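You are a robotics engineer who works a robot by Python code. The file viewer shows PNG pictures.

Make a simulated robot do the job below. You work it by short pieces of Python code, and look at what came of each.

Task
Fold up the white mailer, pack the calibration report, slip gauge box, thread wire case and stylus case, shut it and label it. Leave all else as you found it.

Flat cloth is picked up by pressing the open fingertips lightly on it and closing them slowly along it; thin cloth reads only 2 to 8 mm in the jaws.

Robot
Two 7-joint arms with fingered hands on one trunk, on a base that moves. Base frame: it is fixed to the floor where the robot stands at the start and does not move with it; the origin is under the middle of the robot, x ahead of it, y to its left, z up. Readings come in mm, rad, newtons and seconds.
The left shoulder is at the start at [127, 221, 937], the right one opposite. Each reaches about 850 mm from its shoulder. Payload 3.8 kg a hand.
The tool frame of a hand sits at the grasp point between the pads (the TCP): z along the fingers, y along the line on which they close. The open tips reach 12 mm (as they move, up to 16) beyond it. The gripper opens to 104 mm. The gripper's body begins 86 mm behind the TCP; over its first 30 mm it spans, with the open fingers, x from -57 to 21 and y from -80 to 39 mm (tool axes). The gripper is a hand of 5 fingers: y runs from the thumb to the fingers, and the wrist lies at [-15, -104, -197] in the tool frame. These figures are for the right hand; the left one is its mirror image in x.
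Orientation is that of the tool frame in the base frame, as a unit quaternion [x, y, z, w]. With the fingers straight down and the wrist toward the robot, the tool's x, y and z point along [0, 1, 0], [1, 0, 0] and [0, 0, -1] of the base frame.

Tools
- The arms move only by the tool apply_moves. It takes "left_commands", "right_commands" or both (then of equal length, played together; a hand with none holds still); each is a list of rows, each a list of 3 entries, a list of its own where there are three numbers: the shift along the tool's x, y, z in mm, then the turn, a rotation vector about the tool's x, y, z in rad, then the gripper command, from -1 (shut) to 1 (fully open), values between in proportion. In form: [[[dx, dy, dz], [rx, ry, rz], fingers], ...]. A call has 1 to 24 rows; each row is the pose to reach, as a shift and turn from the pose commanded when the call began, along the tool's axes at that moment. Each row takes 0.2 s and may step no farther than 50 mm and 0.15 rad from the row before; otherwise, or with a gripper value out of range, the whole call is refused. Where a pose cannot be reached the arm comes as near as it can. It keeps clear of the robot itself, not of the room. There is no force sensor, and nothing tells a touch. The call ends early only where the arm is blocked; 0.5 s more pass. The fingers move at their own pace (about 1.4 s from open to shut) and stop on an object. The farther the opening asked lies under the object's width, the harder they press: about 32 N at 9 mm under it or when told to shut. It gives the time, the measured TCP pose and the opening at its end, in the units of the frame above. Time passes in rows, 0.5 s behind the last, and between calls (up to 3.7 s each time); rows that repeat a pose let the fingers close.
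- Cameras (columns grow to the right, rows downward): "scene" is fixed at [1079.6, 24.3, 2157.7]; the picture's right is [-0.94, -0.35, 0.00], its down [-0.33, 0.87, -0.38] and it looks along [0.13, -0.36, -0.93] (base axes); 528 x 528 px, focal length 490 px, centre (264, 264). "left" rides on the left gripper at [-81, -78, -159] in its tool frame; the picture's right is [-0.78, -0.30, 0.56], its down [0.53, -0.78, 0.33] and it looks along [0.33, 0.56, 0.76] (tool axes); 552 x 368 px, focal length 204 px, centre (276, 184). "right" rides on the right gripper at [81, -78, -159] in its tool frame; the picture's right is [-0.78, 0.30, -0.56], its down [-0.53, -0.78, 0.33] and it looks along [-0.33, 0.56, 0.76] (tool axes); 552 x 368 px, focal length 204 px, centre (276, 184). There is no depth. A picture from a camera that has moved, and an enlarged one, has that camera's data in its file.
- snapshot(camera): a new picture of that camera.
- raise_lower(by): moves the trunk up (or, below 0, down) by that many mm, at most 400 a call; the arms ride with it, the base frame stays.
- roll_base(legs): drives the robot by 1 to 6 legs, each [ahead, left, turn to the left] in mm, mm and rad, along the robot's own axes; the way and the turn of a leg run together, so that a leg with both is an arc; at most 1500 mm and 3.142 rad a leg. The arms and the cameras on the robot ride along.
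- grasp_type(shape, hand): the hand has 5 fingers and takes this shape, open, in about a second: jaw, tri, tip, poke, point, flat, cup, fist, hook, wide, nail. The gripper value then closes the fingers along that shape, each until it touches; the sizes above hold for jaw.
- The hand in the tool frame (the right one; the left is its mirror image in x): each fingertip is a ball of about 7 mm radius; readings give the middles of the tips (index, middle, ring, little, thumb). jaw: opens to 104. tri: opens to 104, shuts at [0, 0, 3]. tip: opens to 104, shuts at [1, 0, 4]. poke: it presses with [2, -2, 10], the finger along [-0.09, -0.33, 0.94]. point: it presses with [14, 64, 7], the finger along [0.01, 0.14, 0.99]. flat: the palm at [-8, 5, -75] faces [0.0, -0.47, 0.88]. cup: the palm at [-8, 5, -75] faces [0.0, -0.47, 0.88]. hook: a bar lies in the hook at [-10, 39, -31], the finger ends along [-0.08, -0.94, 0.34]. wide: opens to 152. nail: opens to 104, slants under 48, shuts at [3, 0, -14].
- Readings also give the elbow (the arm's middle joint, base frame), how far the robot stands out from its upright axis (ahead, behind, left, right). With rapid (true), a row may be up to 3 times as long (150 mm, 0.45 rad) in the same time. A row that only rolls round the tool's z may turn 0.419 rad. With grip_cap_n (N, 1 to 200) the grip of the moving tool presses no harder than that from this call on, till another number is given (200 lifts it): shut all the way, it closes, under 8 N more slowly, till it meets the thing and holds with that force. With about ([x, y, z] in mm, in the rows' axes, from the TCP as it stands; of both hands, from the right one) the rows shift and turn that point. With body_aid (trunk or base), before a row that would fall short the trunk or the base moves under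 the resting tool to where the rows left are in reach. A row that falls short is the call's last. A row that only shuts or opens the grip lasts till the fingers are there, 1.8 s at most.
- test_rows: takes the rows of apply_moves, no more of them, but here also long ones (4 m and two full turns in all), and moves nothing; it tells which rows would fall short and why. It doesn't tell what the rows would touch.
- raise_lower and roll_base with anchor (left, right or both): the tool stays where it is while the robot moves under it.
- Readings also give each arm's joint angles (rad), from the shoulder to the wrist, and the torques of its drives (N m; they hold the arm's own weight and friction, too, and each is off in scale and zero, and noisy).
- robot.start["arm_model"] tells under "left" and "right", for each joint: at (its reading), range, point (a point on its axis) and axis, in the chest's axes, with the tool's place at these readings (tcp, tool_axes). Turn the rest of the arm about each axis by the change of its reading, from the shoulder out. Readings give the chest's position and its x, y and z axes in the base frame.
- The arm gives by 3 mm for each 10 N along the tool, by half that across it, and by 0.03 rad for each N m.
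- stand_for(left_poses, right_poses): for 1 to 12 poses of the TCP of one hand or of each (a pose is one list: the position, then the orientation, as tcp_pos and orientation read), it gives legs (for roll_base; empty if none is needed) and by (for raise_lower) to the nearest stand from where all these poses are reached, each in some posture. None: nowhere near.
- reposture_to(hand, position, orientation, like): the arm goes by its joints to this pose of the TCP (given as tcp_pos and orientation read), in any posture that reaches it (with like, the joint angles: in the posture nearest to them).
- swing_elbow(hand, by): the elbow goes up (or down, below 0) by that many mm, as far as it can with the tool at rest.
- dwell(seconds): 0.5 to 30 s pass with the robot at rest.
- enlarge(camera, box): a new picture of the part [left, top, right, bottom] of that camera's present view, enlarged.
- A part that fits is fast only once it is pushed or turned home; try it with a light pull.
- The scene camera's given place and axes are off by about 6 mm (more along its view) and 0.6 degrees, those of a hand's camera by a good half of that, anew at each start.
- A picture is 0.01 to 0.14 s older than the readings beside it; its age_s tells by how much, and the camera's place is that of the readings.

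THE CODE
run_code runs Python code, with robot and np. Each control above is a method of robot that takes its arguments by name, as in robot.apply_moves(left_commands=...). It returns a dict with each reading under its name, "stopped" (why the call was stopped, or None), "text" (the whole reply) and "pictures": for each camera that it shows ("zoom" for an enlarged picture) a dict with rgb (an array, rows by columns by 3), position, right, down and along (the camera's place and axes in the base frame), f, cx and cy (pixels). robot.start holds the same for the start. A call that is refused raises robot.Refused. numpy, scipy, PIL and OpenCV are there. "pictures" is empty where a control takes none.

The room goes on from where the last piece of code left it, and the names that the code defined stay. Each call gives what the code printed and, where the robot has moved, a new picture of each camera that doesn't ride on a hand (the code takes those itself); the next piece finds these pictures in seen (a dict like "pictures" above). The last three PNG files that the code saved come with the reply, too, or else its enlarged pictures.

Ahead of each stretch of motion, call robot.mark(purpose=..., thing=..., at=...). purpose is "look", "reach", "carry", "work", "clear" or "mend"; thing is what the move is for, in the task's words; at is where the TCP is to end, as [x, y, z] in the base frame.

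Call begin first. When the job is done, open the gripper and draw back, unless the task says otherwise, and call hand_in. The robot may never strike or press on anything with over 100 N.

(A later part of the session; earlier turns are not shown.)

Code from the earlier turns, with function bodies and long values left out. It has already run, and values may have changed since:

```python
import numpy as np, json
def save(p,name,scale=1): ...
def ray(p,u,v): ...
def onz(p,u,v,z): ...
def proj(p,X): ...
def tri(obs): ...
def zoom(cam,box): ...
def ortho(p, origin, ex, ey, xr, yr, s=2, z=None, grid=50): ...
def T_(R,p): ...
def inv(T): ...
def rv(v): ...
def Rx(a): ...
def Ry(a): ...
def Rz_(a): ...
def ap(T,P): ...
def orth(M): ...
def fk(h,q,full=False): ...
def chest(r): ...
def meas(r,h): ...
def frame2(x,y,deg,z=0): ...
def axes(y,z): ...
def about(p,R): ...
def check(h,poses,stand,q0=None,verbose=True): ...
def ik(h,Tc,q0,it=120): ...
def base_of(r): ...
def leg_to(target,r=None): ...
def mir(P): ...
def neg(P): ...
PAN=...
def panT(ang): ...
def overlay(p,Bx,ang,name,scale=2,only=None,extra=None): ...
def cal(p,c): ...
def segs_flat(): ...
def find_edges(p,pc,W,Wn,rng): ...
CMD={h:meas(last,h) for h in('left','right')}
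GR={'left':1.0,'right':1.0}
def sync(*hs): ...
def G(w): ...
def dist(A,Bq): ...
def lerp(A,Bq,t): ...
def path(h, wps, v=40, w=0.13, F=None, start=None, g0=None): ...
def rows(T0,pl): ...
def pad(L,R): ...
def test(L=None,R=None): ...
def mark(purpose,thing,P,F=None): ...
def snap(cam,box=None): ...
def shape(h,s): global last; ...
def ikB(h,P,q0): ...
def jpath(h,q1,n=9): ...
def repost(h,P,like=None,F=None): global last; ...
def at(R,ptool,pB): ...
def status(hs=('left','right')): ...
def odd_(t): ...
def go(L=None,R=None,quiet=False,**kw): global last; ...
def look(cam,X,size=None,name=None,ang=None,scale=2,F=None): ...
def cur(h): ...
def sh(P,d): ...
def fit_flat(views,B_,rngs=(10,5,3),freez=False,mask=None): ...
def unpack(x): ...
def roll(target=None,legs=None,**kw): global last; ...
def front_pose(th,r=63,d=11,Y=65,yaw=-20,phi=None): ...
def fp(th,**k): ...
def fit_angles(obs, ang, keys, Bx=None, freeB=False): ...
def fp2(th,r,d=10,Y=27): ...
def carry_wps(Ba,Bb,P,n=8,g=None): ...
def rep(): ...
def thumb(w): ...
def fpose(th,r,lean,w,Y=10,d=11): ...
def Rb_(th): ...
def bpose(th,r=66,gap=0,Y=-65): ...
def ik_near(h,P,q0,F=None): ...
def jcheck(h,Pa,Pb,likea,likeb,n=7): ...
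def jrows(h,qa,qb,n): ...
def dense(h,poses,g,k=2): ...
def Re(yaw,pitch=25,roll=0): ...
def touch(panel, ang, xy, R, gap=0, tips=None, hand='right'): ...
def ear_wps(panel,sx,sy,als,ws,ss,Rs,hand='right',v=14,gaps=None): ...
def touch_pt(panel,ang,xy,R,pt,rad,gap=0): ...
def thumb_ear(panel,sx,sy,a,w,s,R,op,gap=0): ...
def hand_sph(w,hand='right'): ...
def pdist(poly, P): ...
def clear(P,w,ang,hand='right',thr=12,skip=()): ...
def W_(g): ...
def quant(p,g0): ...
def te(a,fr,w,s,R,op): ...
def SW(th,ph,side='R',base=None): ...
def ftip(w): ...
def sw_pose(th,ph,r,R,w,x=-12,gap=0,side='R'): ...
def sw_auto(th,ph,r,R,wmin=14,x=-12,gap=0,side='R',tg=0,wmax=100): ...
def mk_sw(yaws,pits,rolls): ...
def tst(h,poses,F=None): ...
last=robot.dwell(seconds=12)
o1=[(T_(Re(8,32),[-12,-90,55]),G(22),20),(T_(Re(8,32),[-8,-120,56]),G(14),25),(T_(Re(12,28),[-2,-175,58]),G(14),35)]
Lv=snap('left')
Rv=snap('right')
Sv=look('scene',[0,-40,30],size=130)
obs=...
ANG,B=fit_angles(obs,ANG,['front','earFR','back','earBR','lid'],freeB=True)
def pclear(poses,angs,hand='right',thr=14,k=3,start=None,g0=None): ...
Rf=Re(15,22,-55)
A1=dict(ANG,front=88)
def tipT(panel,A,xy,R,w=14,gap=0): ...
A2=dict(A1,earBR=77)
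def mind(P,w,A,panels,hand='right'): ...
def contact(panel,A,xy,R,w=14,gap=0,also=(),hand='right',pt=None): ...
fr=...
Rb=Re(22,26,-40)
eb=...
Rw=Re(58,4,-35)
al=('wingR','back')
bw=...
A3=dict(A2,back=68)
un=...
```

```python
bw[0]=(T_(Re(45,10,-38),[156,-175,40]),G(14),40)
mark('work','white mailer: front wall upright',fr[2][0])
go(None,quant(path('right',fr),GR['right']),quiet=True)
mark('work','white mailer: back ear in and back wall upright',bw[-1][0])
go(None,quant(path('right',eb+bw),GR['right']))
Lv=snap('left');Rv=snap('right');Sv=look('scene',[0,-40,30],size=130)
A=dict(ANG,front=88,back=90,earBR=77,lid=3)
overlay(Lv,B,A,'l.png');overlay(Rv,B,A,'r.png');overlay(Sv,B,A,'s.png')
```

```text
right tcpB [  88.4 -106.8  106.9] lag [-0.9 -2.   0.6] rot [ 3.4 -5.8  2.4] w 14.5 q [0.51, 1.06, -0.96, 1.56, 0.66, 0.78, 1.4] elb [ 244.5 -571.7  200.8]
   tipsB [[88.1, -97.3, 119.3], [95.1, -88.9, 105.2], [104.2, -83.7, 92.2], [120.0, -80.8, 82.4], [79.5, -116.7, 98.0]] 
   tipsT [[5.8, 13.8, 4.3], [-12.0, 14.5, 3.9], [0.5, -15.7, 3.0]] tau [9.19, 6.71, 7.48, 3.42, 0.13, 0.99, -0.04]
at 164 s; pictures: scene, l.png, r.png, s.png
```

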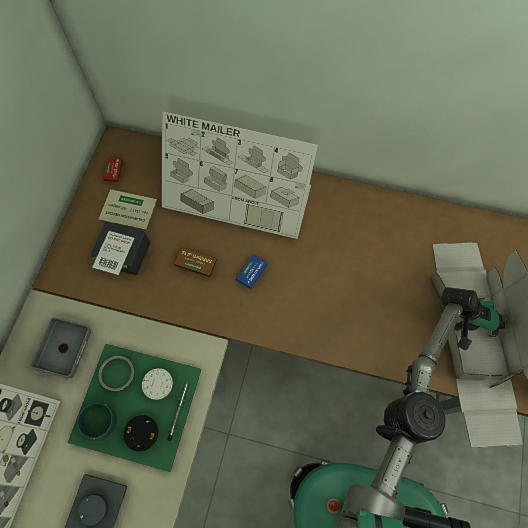

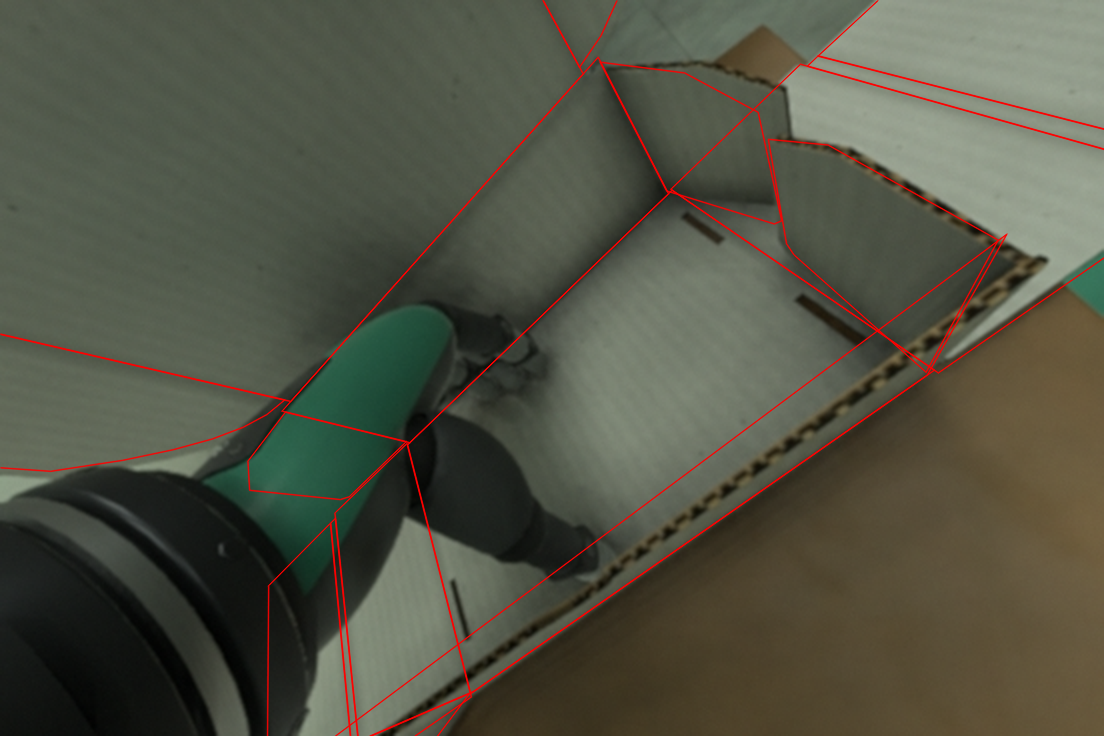

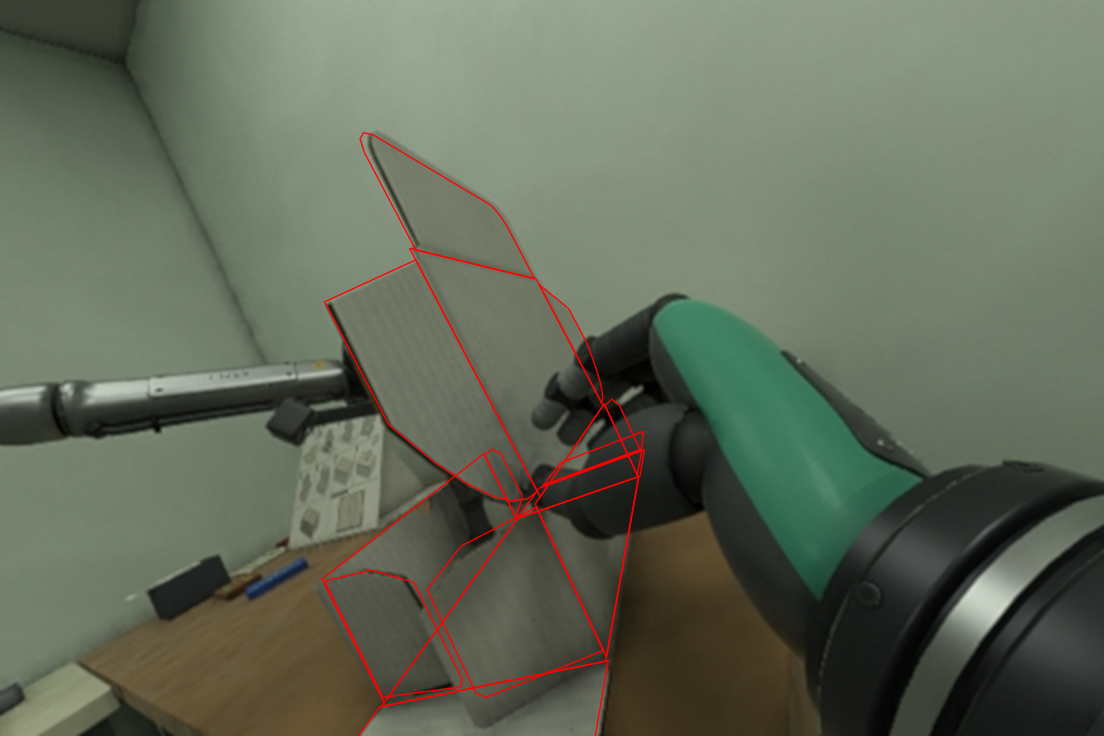

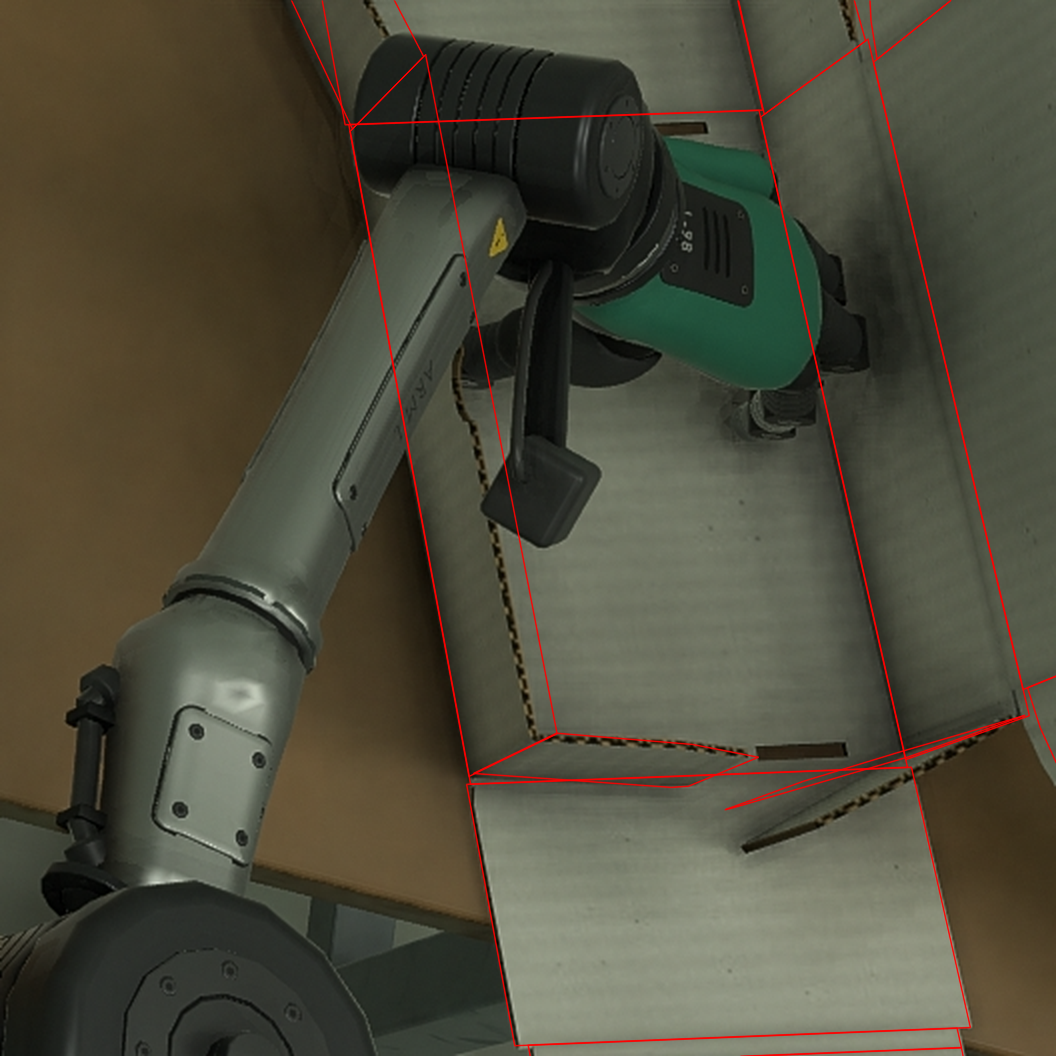

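```python
ANG.update(front=85,earFR=84,back=68,earBR=66,lid=0)
yo=50
sw=mk_sw([yo,yo*.8,yo*.5,yo*.2,0,0,0,0,0,0],[0,0,5,20,36,46,56,66,76,84],[-45,-55,-70,-85,-90,-90,-90,-90,-90,-90])
l0=contact('inR',SW(0,0),(-10,-254),Re(50,0,-45),gap=1);l1=contact('inR',SW(12,9),(-11,-255),Re(45,0,-50),gap=0)
lift=[(l0,G(14),25),(l1,G(14),22)]+[(p[0],p[1],22) for p in sw[1:3]]
P3,w3=sw_auto(68,38,57,Re(14,15,-81),tg=10);lift.append((P3,G(w3),22))
pclear(lift,[SW(0,0),SW(12,9),SW(25,18),SW(50,32),SW(68,38)],start=un[-1][0],g0=G(14),k=1)
print(tst('right',un+lift+sw[4:]))
pR1=quant(path('right',un),GR['right'])
mark('reach','white mailer: near side wall',un[-1][0])
go(None,pR1)
Lv=snap('left');Rv=snap('right');Sv=look('scene',[0,-60,30],size=130)
overlay(Lv,B,ANG,'l.png');overlay(Rv,B,ANG,'r.png');overlay(Sv,B,ANG,'s.png')
```

```text
0 1.0 [ -15. -265.  -38.] ['inR:idx2 0']
1 1.0 [ -16. -266.   14.] ['inR:idx1 -0']
2 1.0 [ -17. -249.   60.] ['inR:idx0 0']
3 1.0 [ -16. -199.  112.] ['inR:ring0 1']
4 1.0 [ -16. -156.  109.] ['sideR:th0 10', 'spR:th0 10', 'inR:ring0 0']
right hand would fall short: row 13, 14, 15, 16 (row 13: joint 5 at its end (1 is at the shoulder); short by 4.0 mm and 0.052 rad; another posture of the arm reaches the last pose; with body_aid the robot looks for a place from which the rows are in reach)
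right tcpB [ -10.8 -268.9  -50.5] lag [-0.8 -0.9  1.5] rot [ 4.3  1.4 -5.7] w 16.3 q [0.11, 0.84, -1.11, 1.41, 0.71, 1.31, 0.79] elb [ 186.9 -617.4  128.5]
   tipsB [[-10.4, -261.8, -36.6], [-1.7, -252.1, -48.7], [8.7, -246.0, -60.3], [25.2, -243.8, -69.0], [-20.6, -275.6, -61.3]] 
   tipsT [[5.8, 13.8, 4.3], [-12.0, 14.5, 3.9], [0.5, -15.7, 3.0]] tau [3.73, 5.94, 3.62, 3.69, -0.16, 1.0, 0.01]
at 167 s; pictures: scene, l.png, r.png, s.png
```

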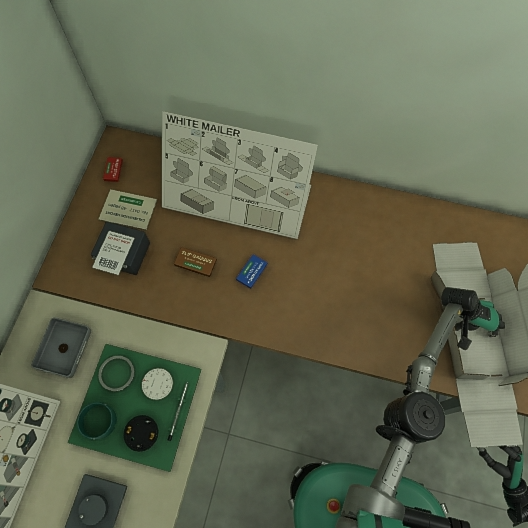

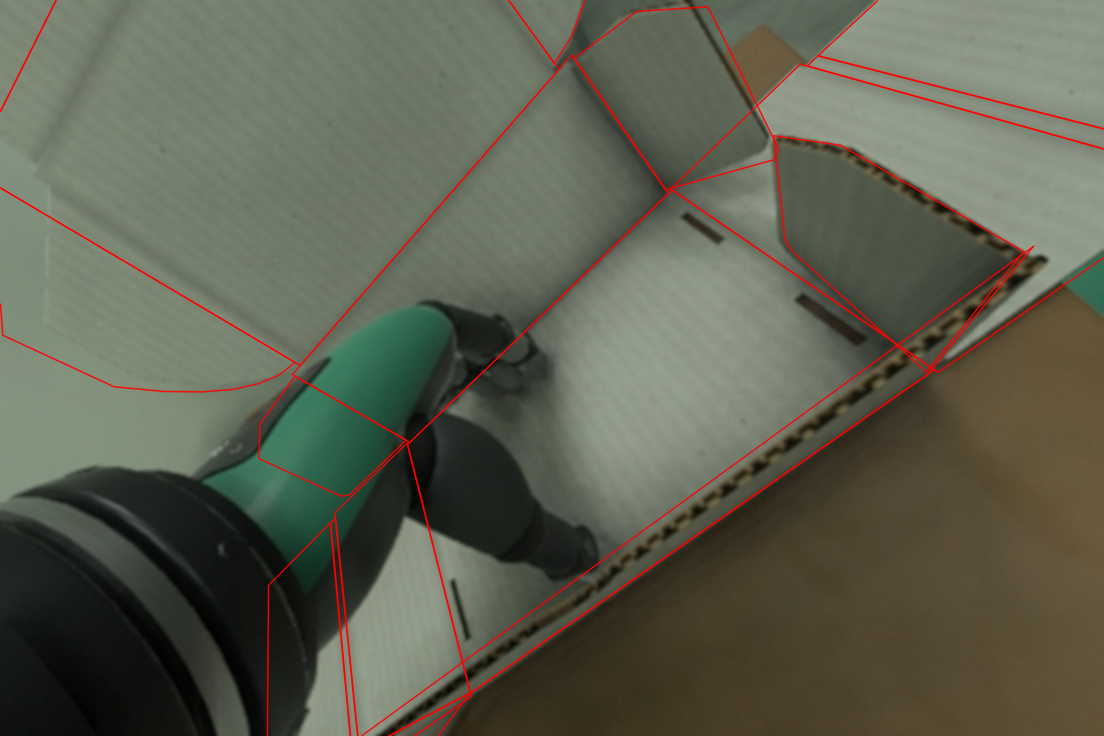

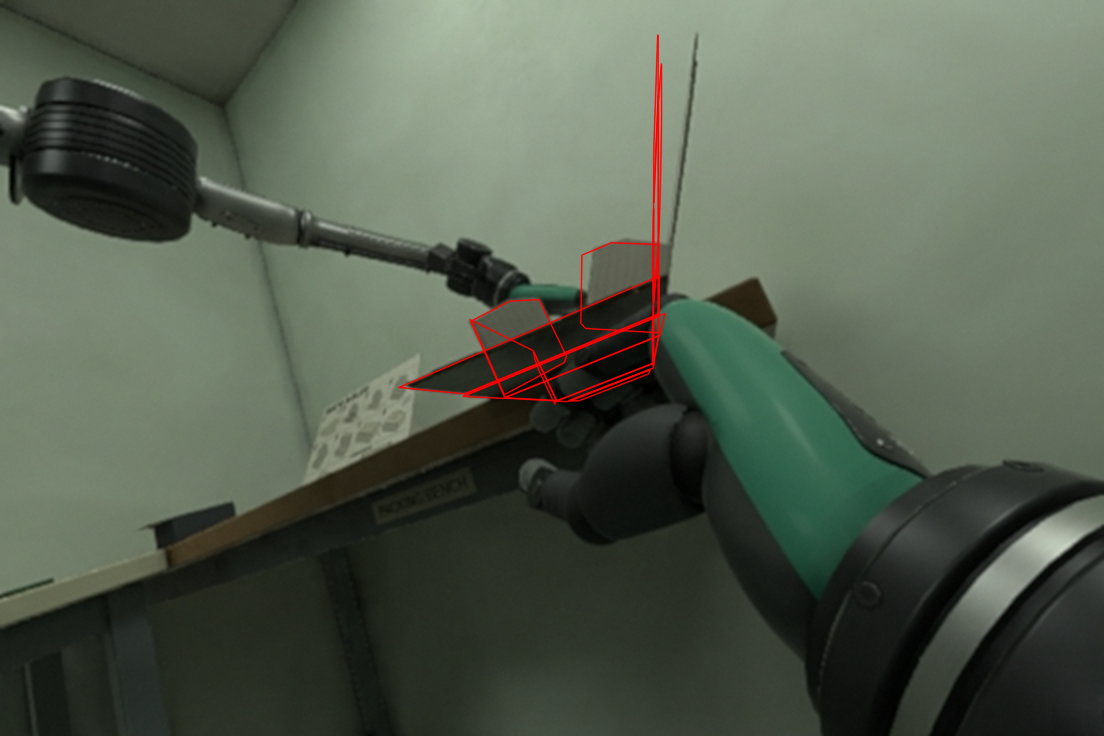

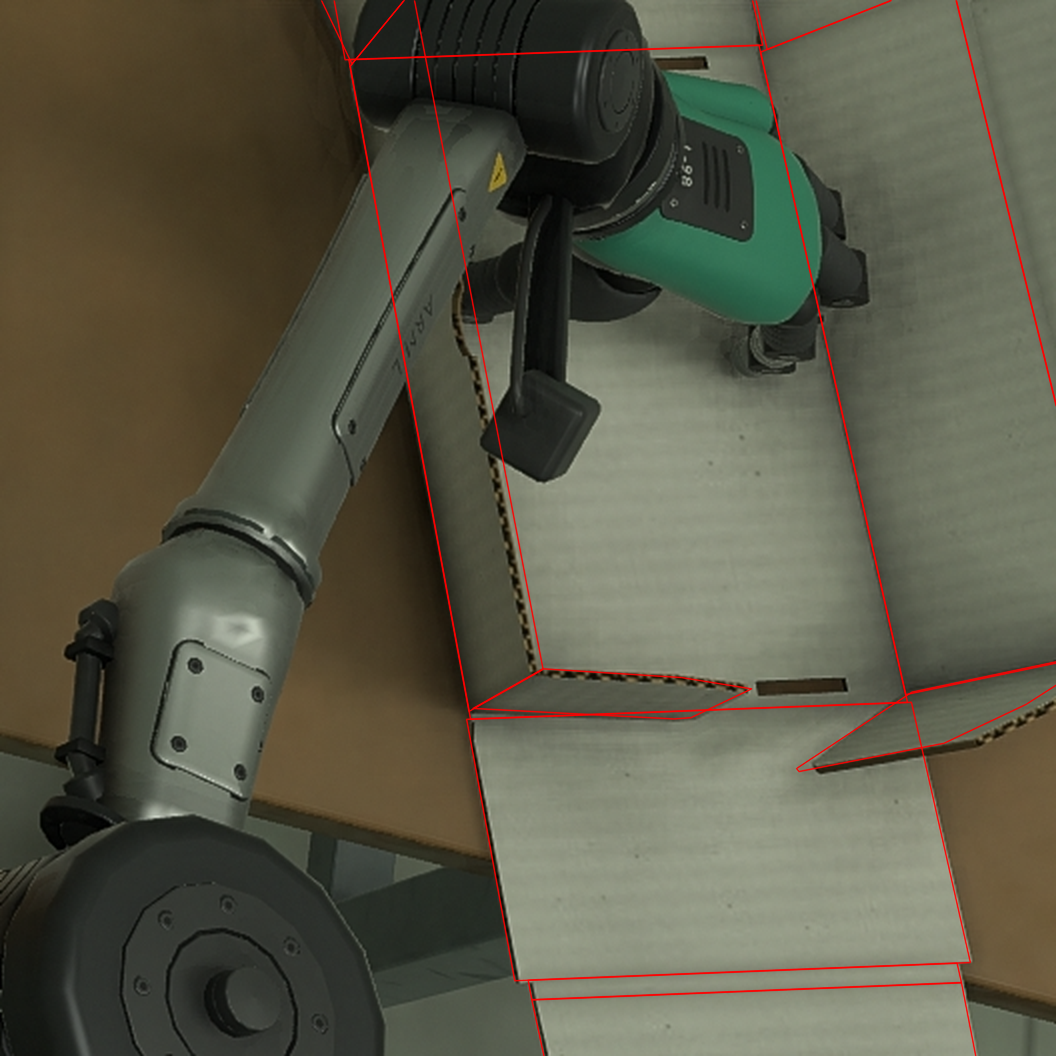

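```python
ANG.update(back=62)
def full_sw(ys,ps,rs):
    st=[(25,18,55),(50,32,56),(68,38,57),(91,48,57),(92,70,56),(91,90,55),(90,120,54),(90,150,52),(90,180,50)];o=[]
    for (th,ph,r),y,p,ro in zip(st,ys,ps,rs):
        P,w=sw_auto(th,ph,r,Re(y,p,ro),tg=(10 if th<90 else 0),wmin=9 if ph==180 else 14) if th>60 else (sw_pose(th,ph,r,Re(y,p,ro),14),14)
        o.append((P,G(w),20,th,ph))
    return o
VAR={}
for nm,ys,ps,rs in[('a',[42,32,24,16,10,6,3,0,0],[0,8,20,36,46,56,66,76,84],[-55,-70,-82,-90,-90,-90,-90,-90,-90]),
 ('b',[44,38,32,24,16,10,5,0,0],[0,10,24,38,48,57,66,76,84],[-55,-68,-78,-84,-86,-88,-90,-90,-90]),
 ('c',[45,42,40,34,26,18,10,4,0],[2,14,28,42,52,60,68,77,84],[-52,-60,-66,-70,-74,-79,-84,-88,-90])]:
    s=full_sw(ys,ps,rs);VAR[nm]=s
    print(nm,tst('right',lift[:2]+s))
    p=path('right',lift[:2]+s);print(len(p),robot.test_rows(right_commands=rows(CMD['right'],p[:24]))['text'].split('\n')[0])
    q=np.array(last['right_joint angles'])
    for P,*_ in s:
        q,e=ikB('right',P,q);print('  ',q.round(2).tolist(),end='')
    print()
```

```text
a right hand would fall short: row 9, 10, 11 (row 9: joint 3, 5 at its end (1 is at the shoulder); short by 19.0 mm and 0.175 rad; another posture of the arm reaches the last pose; with body_aid the robot looks for a place from which the rows are in reach)
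22 right hand would fall short: row 18, 19, 20, 21, 22 (row 18: joint 5 at its end (1 is at the shoulder); short by 8.0 mm and 0.105 rad; another posture of the arm reaches the last pose; with body_aid the robot looks for a place from which the rows are in reach)
   [-0.2, 0.92, -0.67, 1.86, 0.66, 1.05, 0.56]   [-0.21, 0.93, -0.51, 2.05, 0.74, 0.77, 0.21]   [-0.22, 0.79, -0.32, 2.14, 0.59, 0.36, 0.12]   [0.0, 0.68, -0.35, 2.13, 0.24, -0.15, 0.36]   [0.1, 0.67, -0.43, 2.16, 0.05, -0.46, 0.56]   [0.27, 0.7, -0.56, 2.17, 0.08, -0.74, 0.65]   [0.41, 0.7, -0.66, 2.13, 0.16, -0.96, 0.68]   [0.55, 0.69, -0.77, 2.09, 0.28, -1.15, 0.73]   [0.7, 0.74, -0.88, 2.06, 0.44, -1.24, 0.76]
b right hand would fall short: row 9, 10, 11 (row 9: joint 3, 5 at its end (1 is at the shoulder); short by 16.0 mm and 0.14 rad; another posture of the arm reaches the last pose; with body_aid the robot looks for a place from which the rows are in reach)
22 right hand would fall short: row 18, 19, 20, 21, 22 (row 18: joint 5 at its end (1 is at the shoulder); short by 10.0 mm and 0.105 rad; another posture of the arm reaches the last pose; with body_aid the robot looks for a place from which the rows are in reach)
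   [-0.18, 0.93, -0.68, 1.85, 0.64, 1.05, 0.61]   [-0.16, 1.02, -0.54, 2.05, 0.73, 0.76, 0.34]   [-0.16, 0.95, -0.34, 2.15, 0.63, 0.32, 0.3]   [0.1, 0.83, -0.42, 2.12, 0.39, -0.13, 0.45]   [0.18, 0.76, -0.47, 2.15, 0.2, -0.45, 0.57]   [0.3, 0.75, -0.57, 2.16, 0.18, -0.71, 0.64]   [0.42, 0.73, -0.67, 2.13, 0.21, -0.92, 0.65]   [0.55, 0.69, -0.77, 2.09, 0.28, -1.15, 0.73]   [0.7, 0.74, -0.88, 2.06, 0.44, -1.24, 0.76]
c right hand would fall short: row 9, 10, 11 (row 9: joint 3, 5 at its end (1 is at the shoulder); short by 22.0 mm and 0.175 rad; another posture of the arm reaches the last pose; with body_aid the robot looks for a place from which the rows are in reach)
22 right hand would fall short: row 19, 20, 21, 22 (row 19: joint 3, 5 at its end (1 is at the shoulder); short by 19.0 mm and 0.157 rad; another posture of the arm reaches the last pose; with body_aid the robot looks for a place from which the rows are in reach)
   [-0.18, 0.98, -0.7, 1.89, 0.7, 1.01, 0.61]   [-0.17, 1.11, -0.53, 2.12, 0.87, 0.67, 0.38]   [-0.14, 1.03, -0.32, 2.2, 0.7, 0.21, 0.48]   [0.22, 0.93, -0.48, 2.14, 0.53, -0.24, 0.6]   [0.3, 0.84, -0.53, 2.15, 0.39, -0.52, 0.65]   [0.38, 0.79, -0.6, 2.15, 0.31, -0.75, 0.67]   [0.46, 0.74, -0.68, 2.12, 0.28, -0.95, 0.68]   [0.58, 0.72, -0.78, 2.08, 0.35, -1.13, 0.7]   [0.7, 0.74, -0.88, 2.06, 0.44, -1.24, 0.76]
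at 167 s; pictures: scene
```

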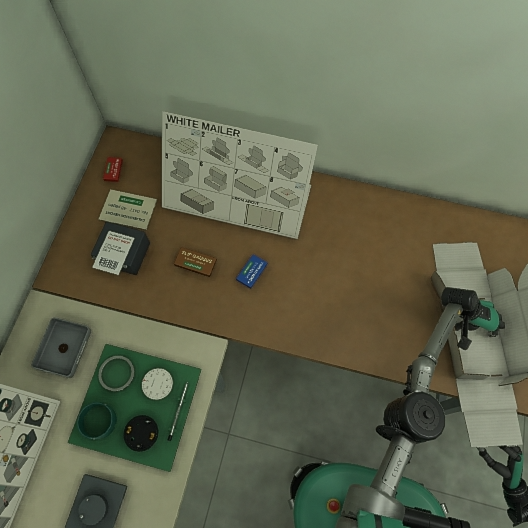

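```python
import time
t0=time.time();good=[]
rng=np.random.default_rng(1)
for y0 in (-12,0,12,24,36,48):
  for pcross in (0,1):
    for ro in(-70,-90,-105):
        ys=[40,0.5*(40+y0)-4,y0+4,y0,y0*.8,y0*.55,y0*.3,y0*.1,0]
        ps=[0,6,18,34,46,56,66,76,84] if pcross==0 else [5,22,38,50,58,64,70,78,84]
        rs=[-55,(-55+ro)/2-5,ro,ro,(ro*2-90)/3,(ro-90)/2,(ro-180)/3,-90,-90]
        s=full_sw(ys,ps,rs);p=path('right',lift[:2]+s,w=0.14)
        idx=np.unique(np.round(np.linspace(0,len(p)-1,min(len(p),24))).astype(int))
        t=robot.test_rows(right_commands=rows(CMD['right'],[p[i] for i in idx]))['text'].split('\n')[0]
        VAR[(y0,pcross,ro)]=s
        print(y0,pcross,ro,len(p),t[:120])
print(time.time()-t0)
```

```text
-12 0 -70 25 right hand would fall short: row 21, 22, 23, 24 (row 21: joint 5 at its end (1 is at the shoulder); short by 11.0 mm and
-12 0 -90 23 right hand would fall short: row 19, 20, 21, 22, 23 (row 19: joint 5 at its end (1 is at the shoulder); short by 4.0 mm 
-12 0 -105 24 right hand would fall short: row 20, 21, 22, 23, 24 (row 20: joint 5 at its end (1 is at the shoulder); short by 7.0 mm 
-12 1 -70 23 right hand would fall short: row 20, 21, 22, 23 (row 20: the arm would meet the robot's body; short by 14.0 mm and 0.087
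-12 1 -90 22 right hand would fall short: row 18, 19, 20, 21, 22 (row 18: joint 5 at its end (1 is at the shoulder); short by 17.0 mm
-12 1 -105 23 right hand would fall short: row 18, 19, 20, 21, 22, 23 (row 18: joint 5 at its end (1 is at the shoulder); short by 18.
0 0 -70 23 right hand would fall short: row 19, 20, 21, 22, 23 (row 19: joint 5 at its end (1 is at the shoulder); short by 6.0 mm 
0 0 -90 23 right hand would fall short: row 19, 20, 21, 22, 23 (row 19: joint 5 at its end (1 is at the shoulder); short by 9.0 mm 
0 0 -105 24 right hand would fall short: row 20, 21, 22, 23, 24 (row 20: joint 5 at its end (1 is at the shoulder); short by 10.0 mm
0 1 -70 21 right hand would fall short: row 16, 17, 18, 19, 20, 21 (row 16: joint 5 at its end (1 is at the shoulder); short by 5.0
0 1 -90 21 right hand would fall short: row 16, 17, 18, 19, 20, 21 (row 16: joint 5 at its end (1 is at the shoulder); short by 17.
0 1 -105 23 right hand would fall short: row 18, 19, 20, 21, 22, 23 (row 18: joint 5 at its end (1 is at the shoulder); short by 13.
12 0 -70 22 right hand would fall short: row 18, 19, 20, 21, 22 (row 18: joint 5 at its end (1 is at the shoulder); short by 10.0 mm
12 0 -90 22 right hand would fall short: row 18, 19, 20, 21, 22 (row 18: joint 5 at its end (1 is at the shoulder); short by 8.0 mm 
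12 0 -105 24 every row is in reach
12 1 -70 21 right hand would fall short: row 15, 16, 17, 18, 19, 20, 21 (row 15: joint 5 at its end (1 is at the shoulder); short by
12 1 -90 21 right hand would fall short: row 17, 18, 19, 20, 21 (row 17: joint 3, 5 at its end (1 is at the shoulder); short by 18.0
12 1 -105 23 right hand would fall short: row 19, 20, 21, 22, 23 (row 19: joint 3, 5 at its end (1 is at the shoulder); short by 11.0
24 0 -70 22 right hand would fall short: row 18, 19, 20, 21, 22 (row 18: joint 5 at its end (1 is at the shoulder); short by 10.0 mm
24 0 -90 23 every row is in reach
24 0 -105 25 every row is in reach
24 1 -70 21 right hand would fall short: row 17, 18, 19, 20, 21 (row 17: joint 3, 5 at its end (1 is at the shoulder); short by 17.0
24 1 -90 21 right hand would fall short: row 17, 18, 19, 20, 21 (row 17: joint 3, 5 at its end (1 is at the shoulder); short by 5.0 
24 1 -105 24 every row is in reach
36 0 -70 22 every row is in reach
36 0 -90 23 every row is in reach
36 0 -105 27 every row is in reach
36 1 -70 21 right hand would fall short: row 17, 18, 19, 20, 21 (row 17: joint 3, 5 at its end (1 is at the shoulder); short by 6.0 
36 1 -90 22 every row is in reach
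36 1 -105 25 every row is in reach
48 0 -70 23 every row is in reach
48 0 -90 25 every row is in reach
48 0 -105 29 every row is in reach
48 1 -70 22 every row is in reach
48 1 -90 24 every row is in reach
48 1 -105 27 every row is in reach
37.33752155303955
at 167 s; pictures: scene
```

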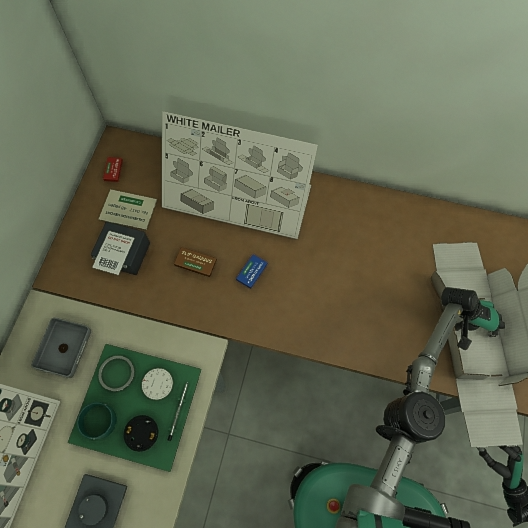

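```python
s=VAR[(36,0,-90)]
pclear([(p[0],p[1]) for p in s],[dict(SW(p[3],p[4]),**({'earBR':90,'earFR':90} if p[3]>80 else {})) for p in s],start=lift[1][0],g0=G(14),k=1)
pR=quant(path('right',lift[:2]+s[:3],w=0.14),GR['right'])
mark('work','white mailer: raise the near side wall',s[2][0])
go(None,pR)
Lv=snap('left');Rv=snap('right');Sv=look('scene',[0,-90,50],size=130)
A=SW(68,38)
overlay(Lv,B,A,'l.png');overlay(Rv,B,A,'r.png');overlay(Sv,B,A,'s.png')
print(robot.test_rows(right_commands=rows(CMD['right'],path('right',s[3:])))['text'].split('\n')[0])
```

```text
0 1.0 [ -17. -249.   60.] ['inR:idx0 0']
1 1.0 [ -13. -204.  111.] ['inR:ring0 1']
2 1.0 [  -5. -163.  116.] ['sideR:th0 14', 'spR:th0 13', 'inR:ring0 0']
3 1.0 [   4. -103.  103.] ['wingR:palm 9', 'earBR:th0 3', 'sideR:th0 -1', 'inR:ring0 0']
4 1.0 [  5. -92.  86.] ['earBR:th0 1', 'sideR:th0 -1', 'inR:mid0 0']
5 1.0 [ -1. -89.  77.] ['earBR:th0 4', 'earFR:th0 12', 'sideR:th0 -1', 'inR:idx0 0']
6 1.0 [ -7. -91.  59.] ['earBR:th0 11', 'earFR:th0 4', 'sideR:th0 -0', 'inR:idx0 -0']
7 1.0 [-12. -98.  44.] ['earFR:th0 3', 'sideR:th0 -0', 'inR:idx0 -0']
8 1.0 [ -14. -110.   37.] ['earBR:lit0 4', 'earFR:th0 3', 'sideR:th0 -0', 'spR:lit1 9', 'inR:lit0 -2']
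right tcpB [  -6.  -164.4  116.3] lag [-1.1 -1.5 -0.1] rot [ 5.6 -0.1 -4.3] w 46.0 q [0.35, 1.16, -0.9, 1.92, 0.6, 0.76, 0.34] elb [ 253.2 -602.1  218. ]
   tipsB [[-19.3, -158.0, 145.3], [-6.5, -147.2, 145.5], [7.7, -138.8, 154.6], [27.5, -137.6, 155.1], [-0.5, -169.9, 85.3]] 
   tipsT [[6.0, 31.7, 3.9], [-10.8, 31.9, 4.0], [-0.6, -31.9, 2.1]] tau [6.88, 7.25, 7.71, 4.04, 0.46, 1.01, -0.01]
every row is in reach
at 169 s; pictures: scene, l.png, r.png, s.png
```

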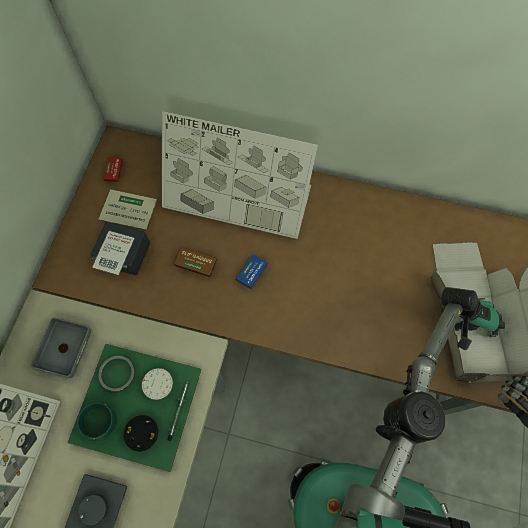

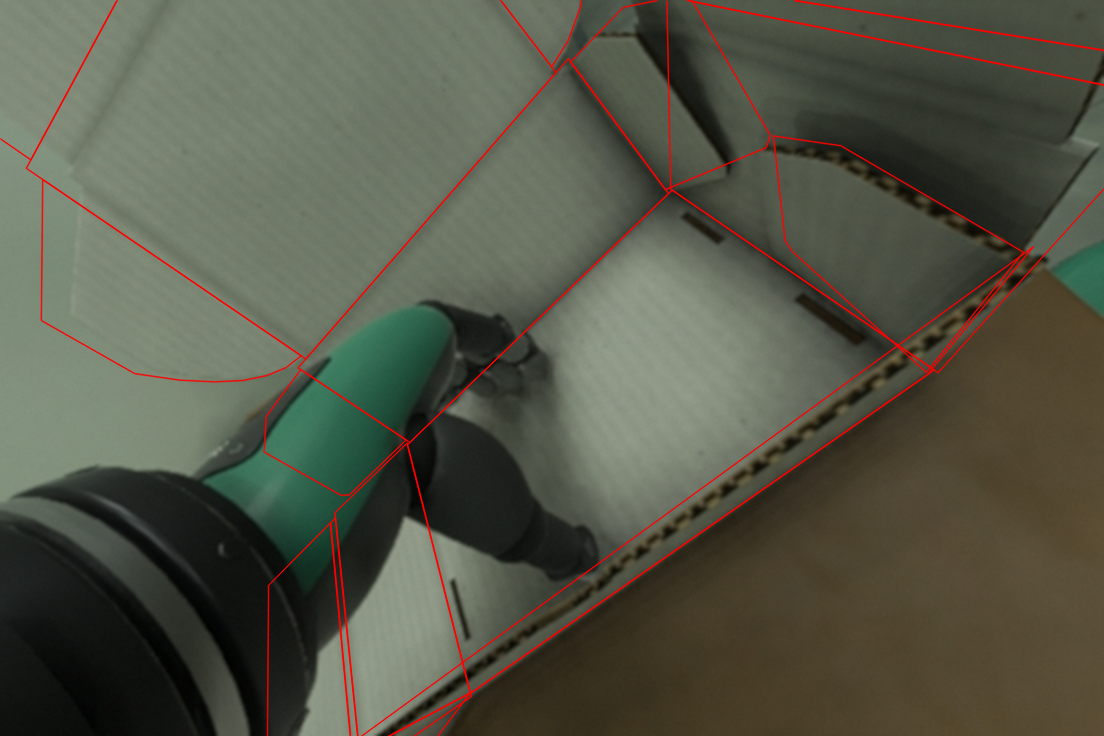

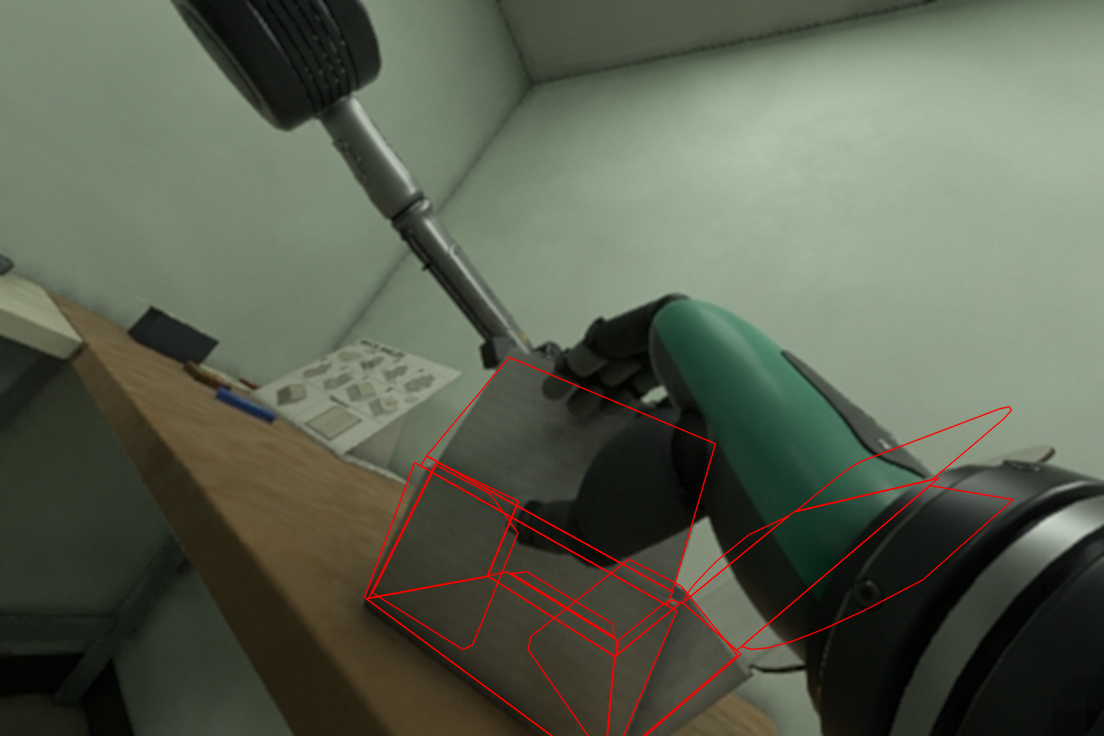

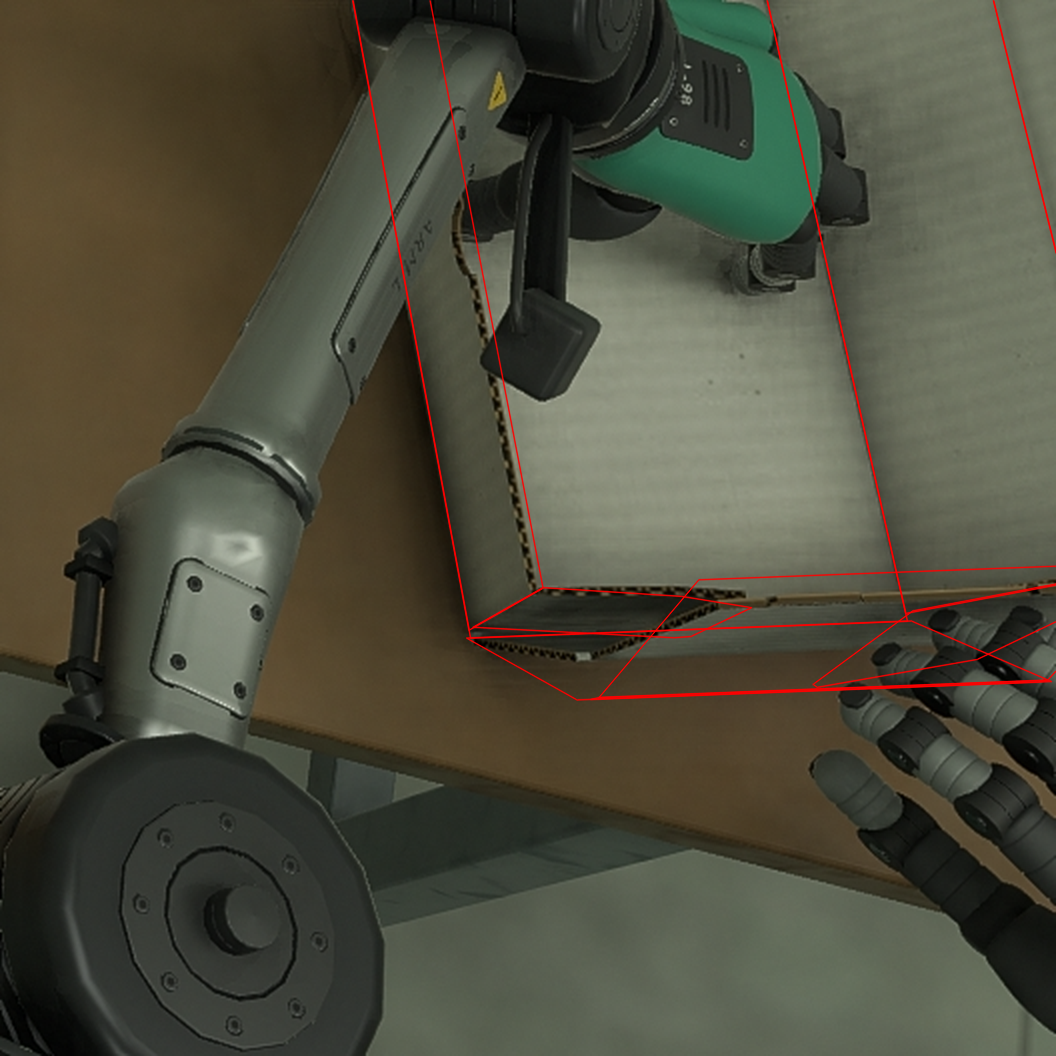

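```python
ANG.update(back=56,lid=-1,earBR=90,earFR=88)
def swp(th,ph,r,y,p,ro=-90,x=-6,v=18,wmin=14):
    P,w=sw_auto(th,ph,r,Re(y,p,ro),x=x,wmin=wmin);return (P,G(w),v,th,ph)
s2=[swp(92,36,56,36,33,x=-12),swp(93,58,52,28,45,x=-10),swp(93,68,50,16,53),swp(92,74,48,4,57)]
pclear([(p[0],p[1]) for p in s2],[SW(p[3],p[4]) for p in s2],k=1)
pR=quant(path('right',s2),GR['right'])
rest=[swp(91,95,50,0,62),swp(90,120,52,0,68),swp(90,150,52,0,76),swp(90,180,50,0,84,wmin=9)]
print(robot.test_rows(right_commands=rows(CMD['right'],path('right',s2+rest)))['text'].split('\n')[0],[round(W_(p[1])) for p in s2+rest])
```

```text
0 1.0 [  -1. -108.  120.] ['sideR:th0 -0', 'spR:th0 -0', 'inR:ring0 0']
1 1.0 [  3. -96.  99.] ['earBR:th0 7', 'sideR:th0 -1', 'spR:th0 10', 'inR:ring0 0']
2 1.0 [  1. -93.  98.] ['earFR:th0 10', 'sideR:th0 -0', 'spR:th0 7', 'inR:mid0 0']
3 1.0 [ -6. -94.  96.] ['earFR:th0 -0', 'sideR:th0 -1', 'spR:th0 5', 'inR:mid0 0']
every row is in reach [55, 70, 61, 55, 61, 57, 39, 14]
at 169 s; pictures: scene
```

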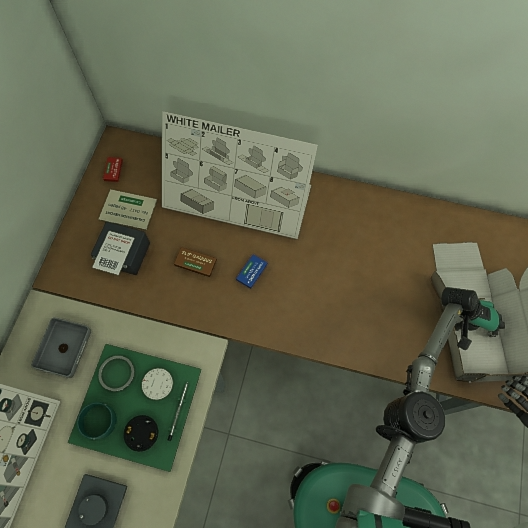

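```python
s2=[swp(92,36,56,36,33,x=-12,wmin=66),swp(93,58,52,28,45,x=-10,wmin=66),swp(93,68,50,16,52,wmin=66),swp(92,76,48,4,55,wmin=66)]
s2=[(p[0],G(68),)+p[2:] for p in s2]
pR=quant(path('right',s2),GR['right'])
print(robot.test_rows(right_commands=rows(CMD['right'],path('right',s2+rest)))['text'].split('\n')[0])
mark('work','white mailer: roll the near inner wall over',s2[-1][0])
go(None,pR)
Lv=snap('left');Rv=snap('right');Sv=look('scene',[0,-70,50],size=130)
A=SW(92,76)
overlay(Lv,B,A,'l.png');overlay(Rv,B,A,'r.png');overlay(Sv,B,A,'s.png')
```

```text
every row is in reach
right tcpB [ -6.1 -98.3  93.4] lag [-0.6 -1.7  2.8] rot [14.9 -3.8 -5.3] w 71.1 q [0.15, 0.6, -0.44, 2.23, 0.05, -0.78, 0.54] elb [ 147.7 -586.8   97. ]
   tipsB [[-14.0, -63.4, 113.3], [2.3, -59.5, 115.7], [20.0, -63.3, 116.5], [33.9, -69.3, 127.1], [-3.7, -130.6, 66.3]] 
   tipsT [[5.5, 40.3, 4.5], [-11.0, 44.0, 4.3], [-0.2, -42.1, 3.0]] tau [4.93, 2.83, 3.56, 3.82, -0.28, -0.19, -0.02]
at 172 s; pictures: scene, l.png, r.png, s.png
```

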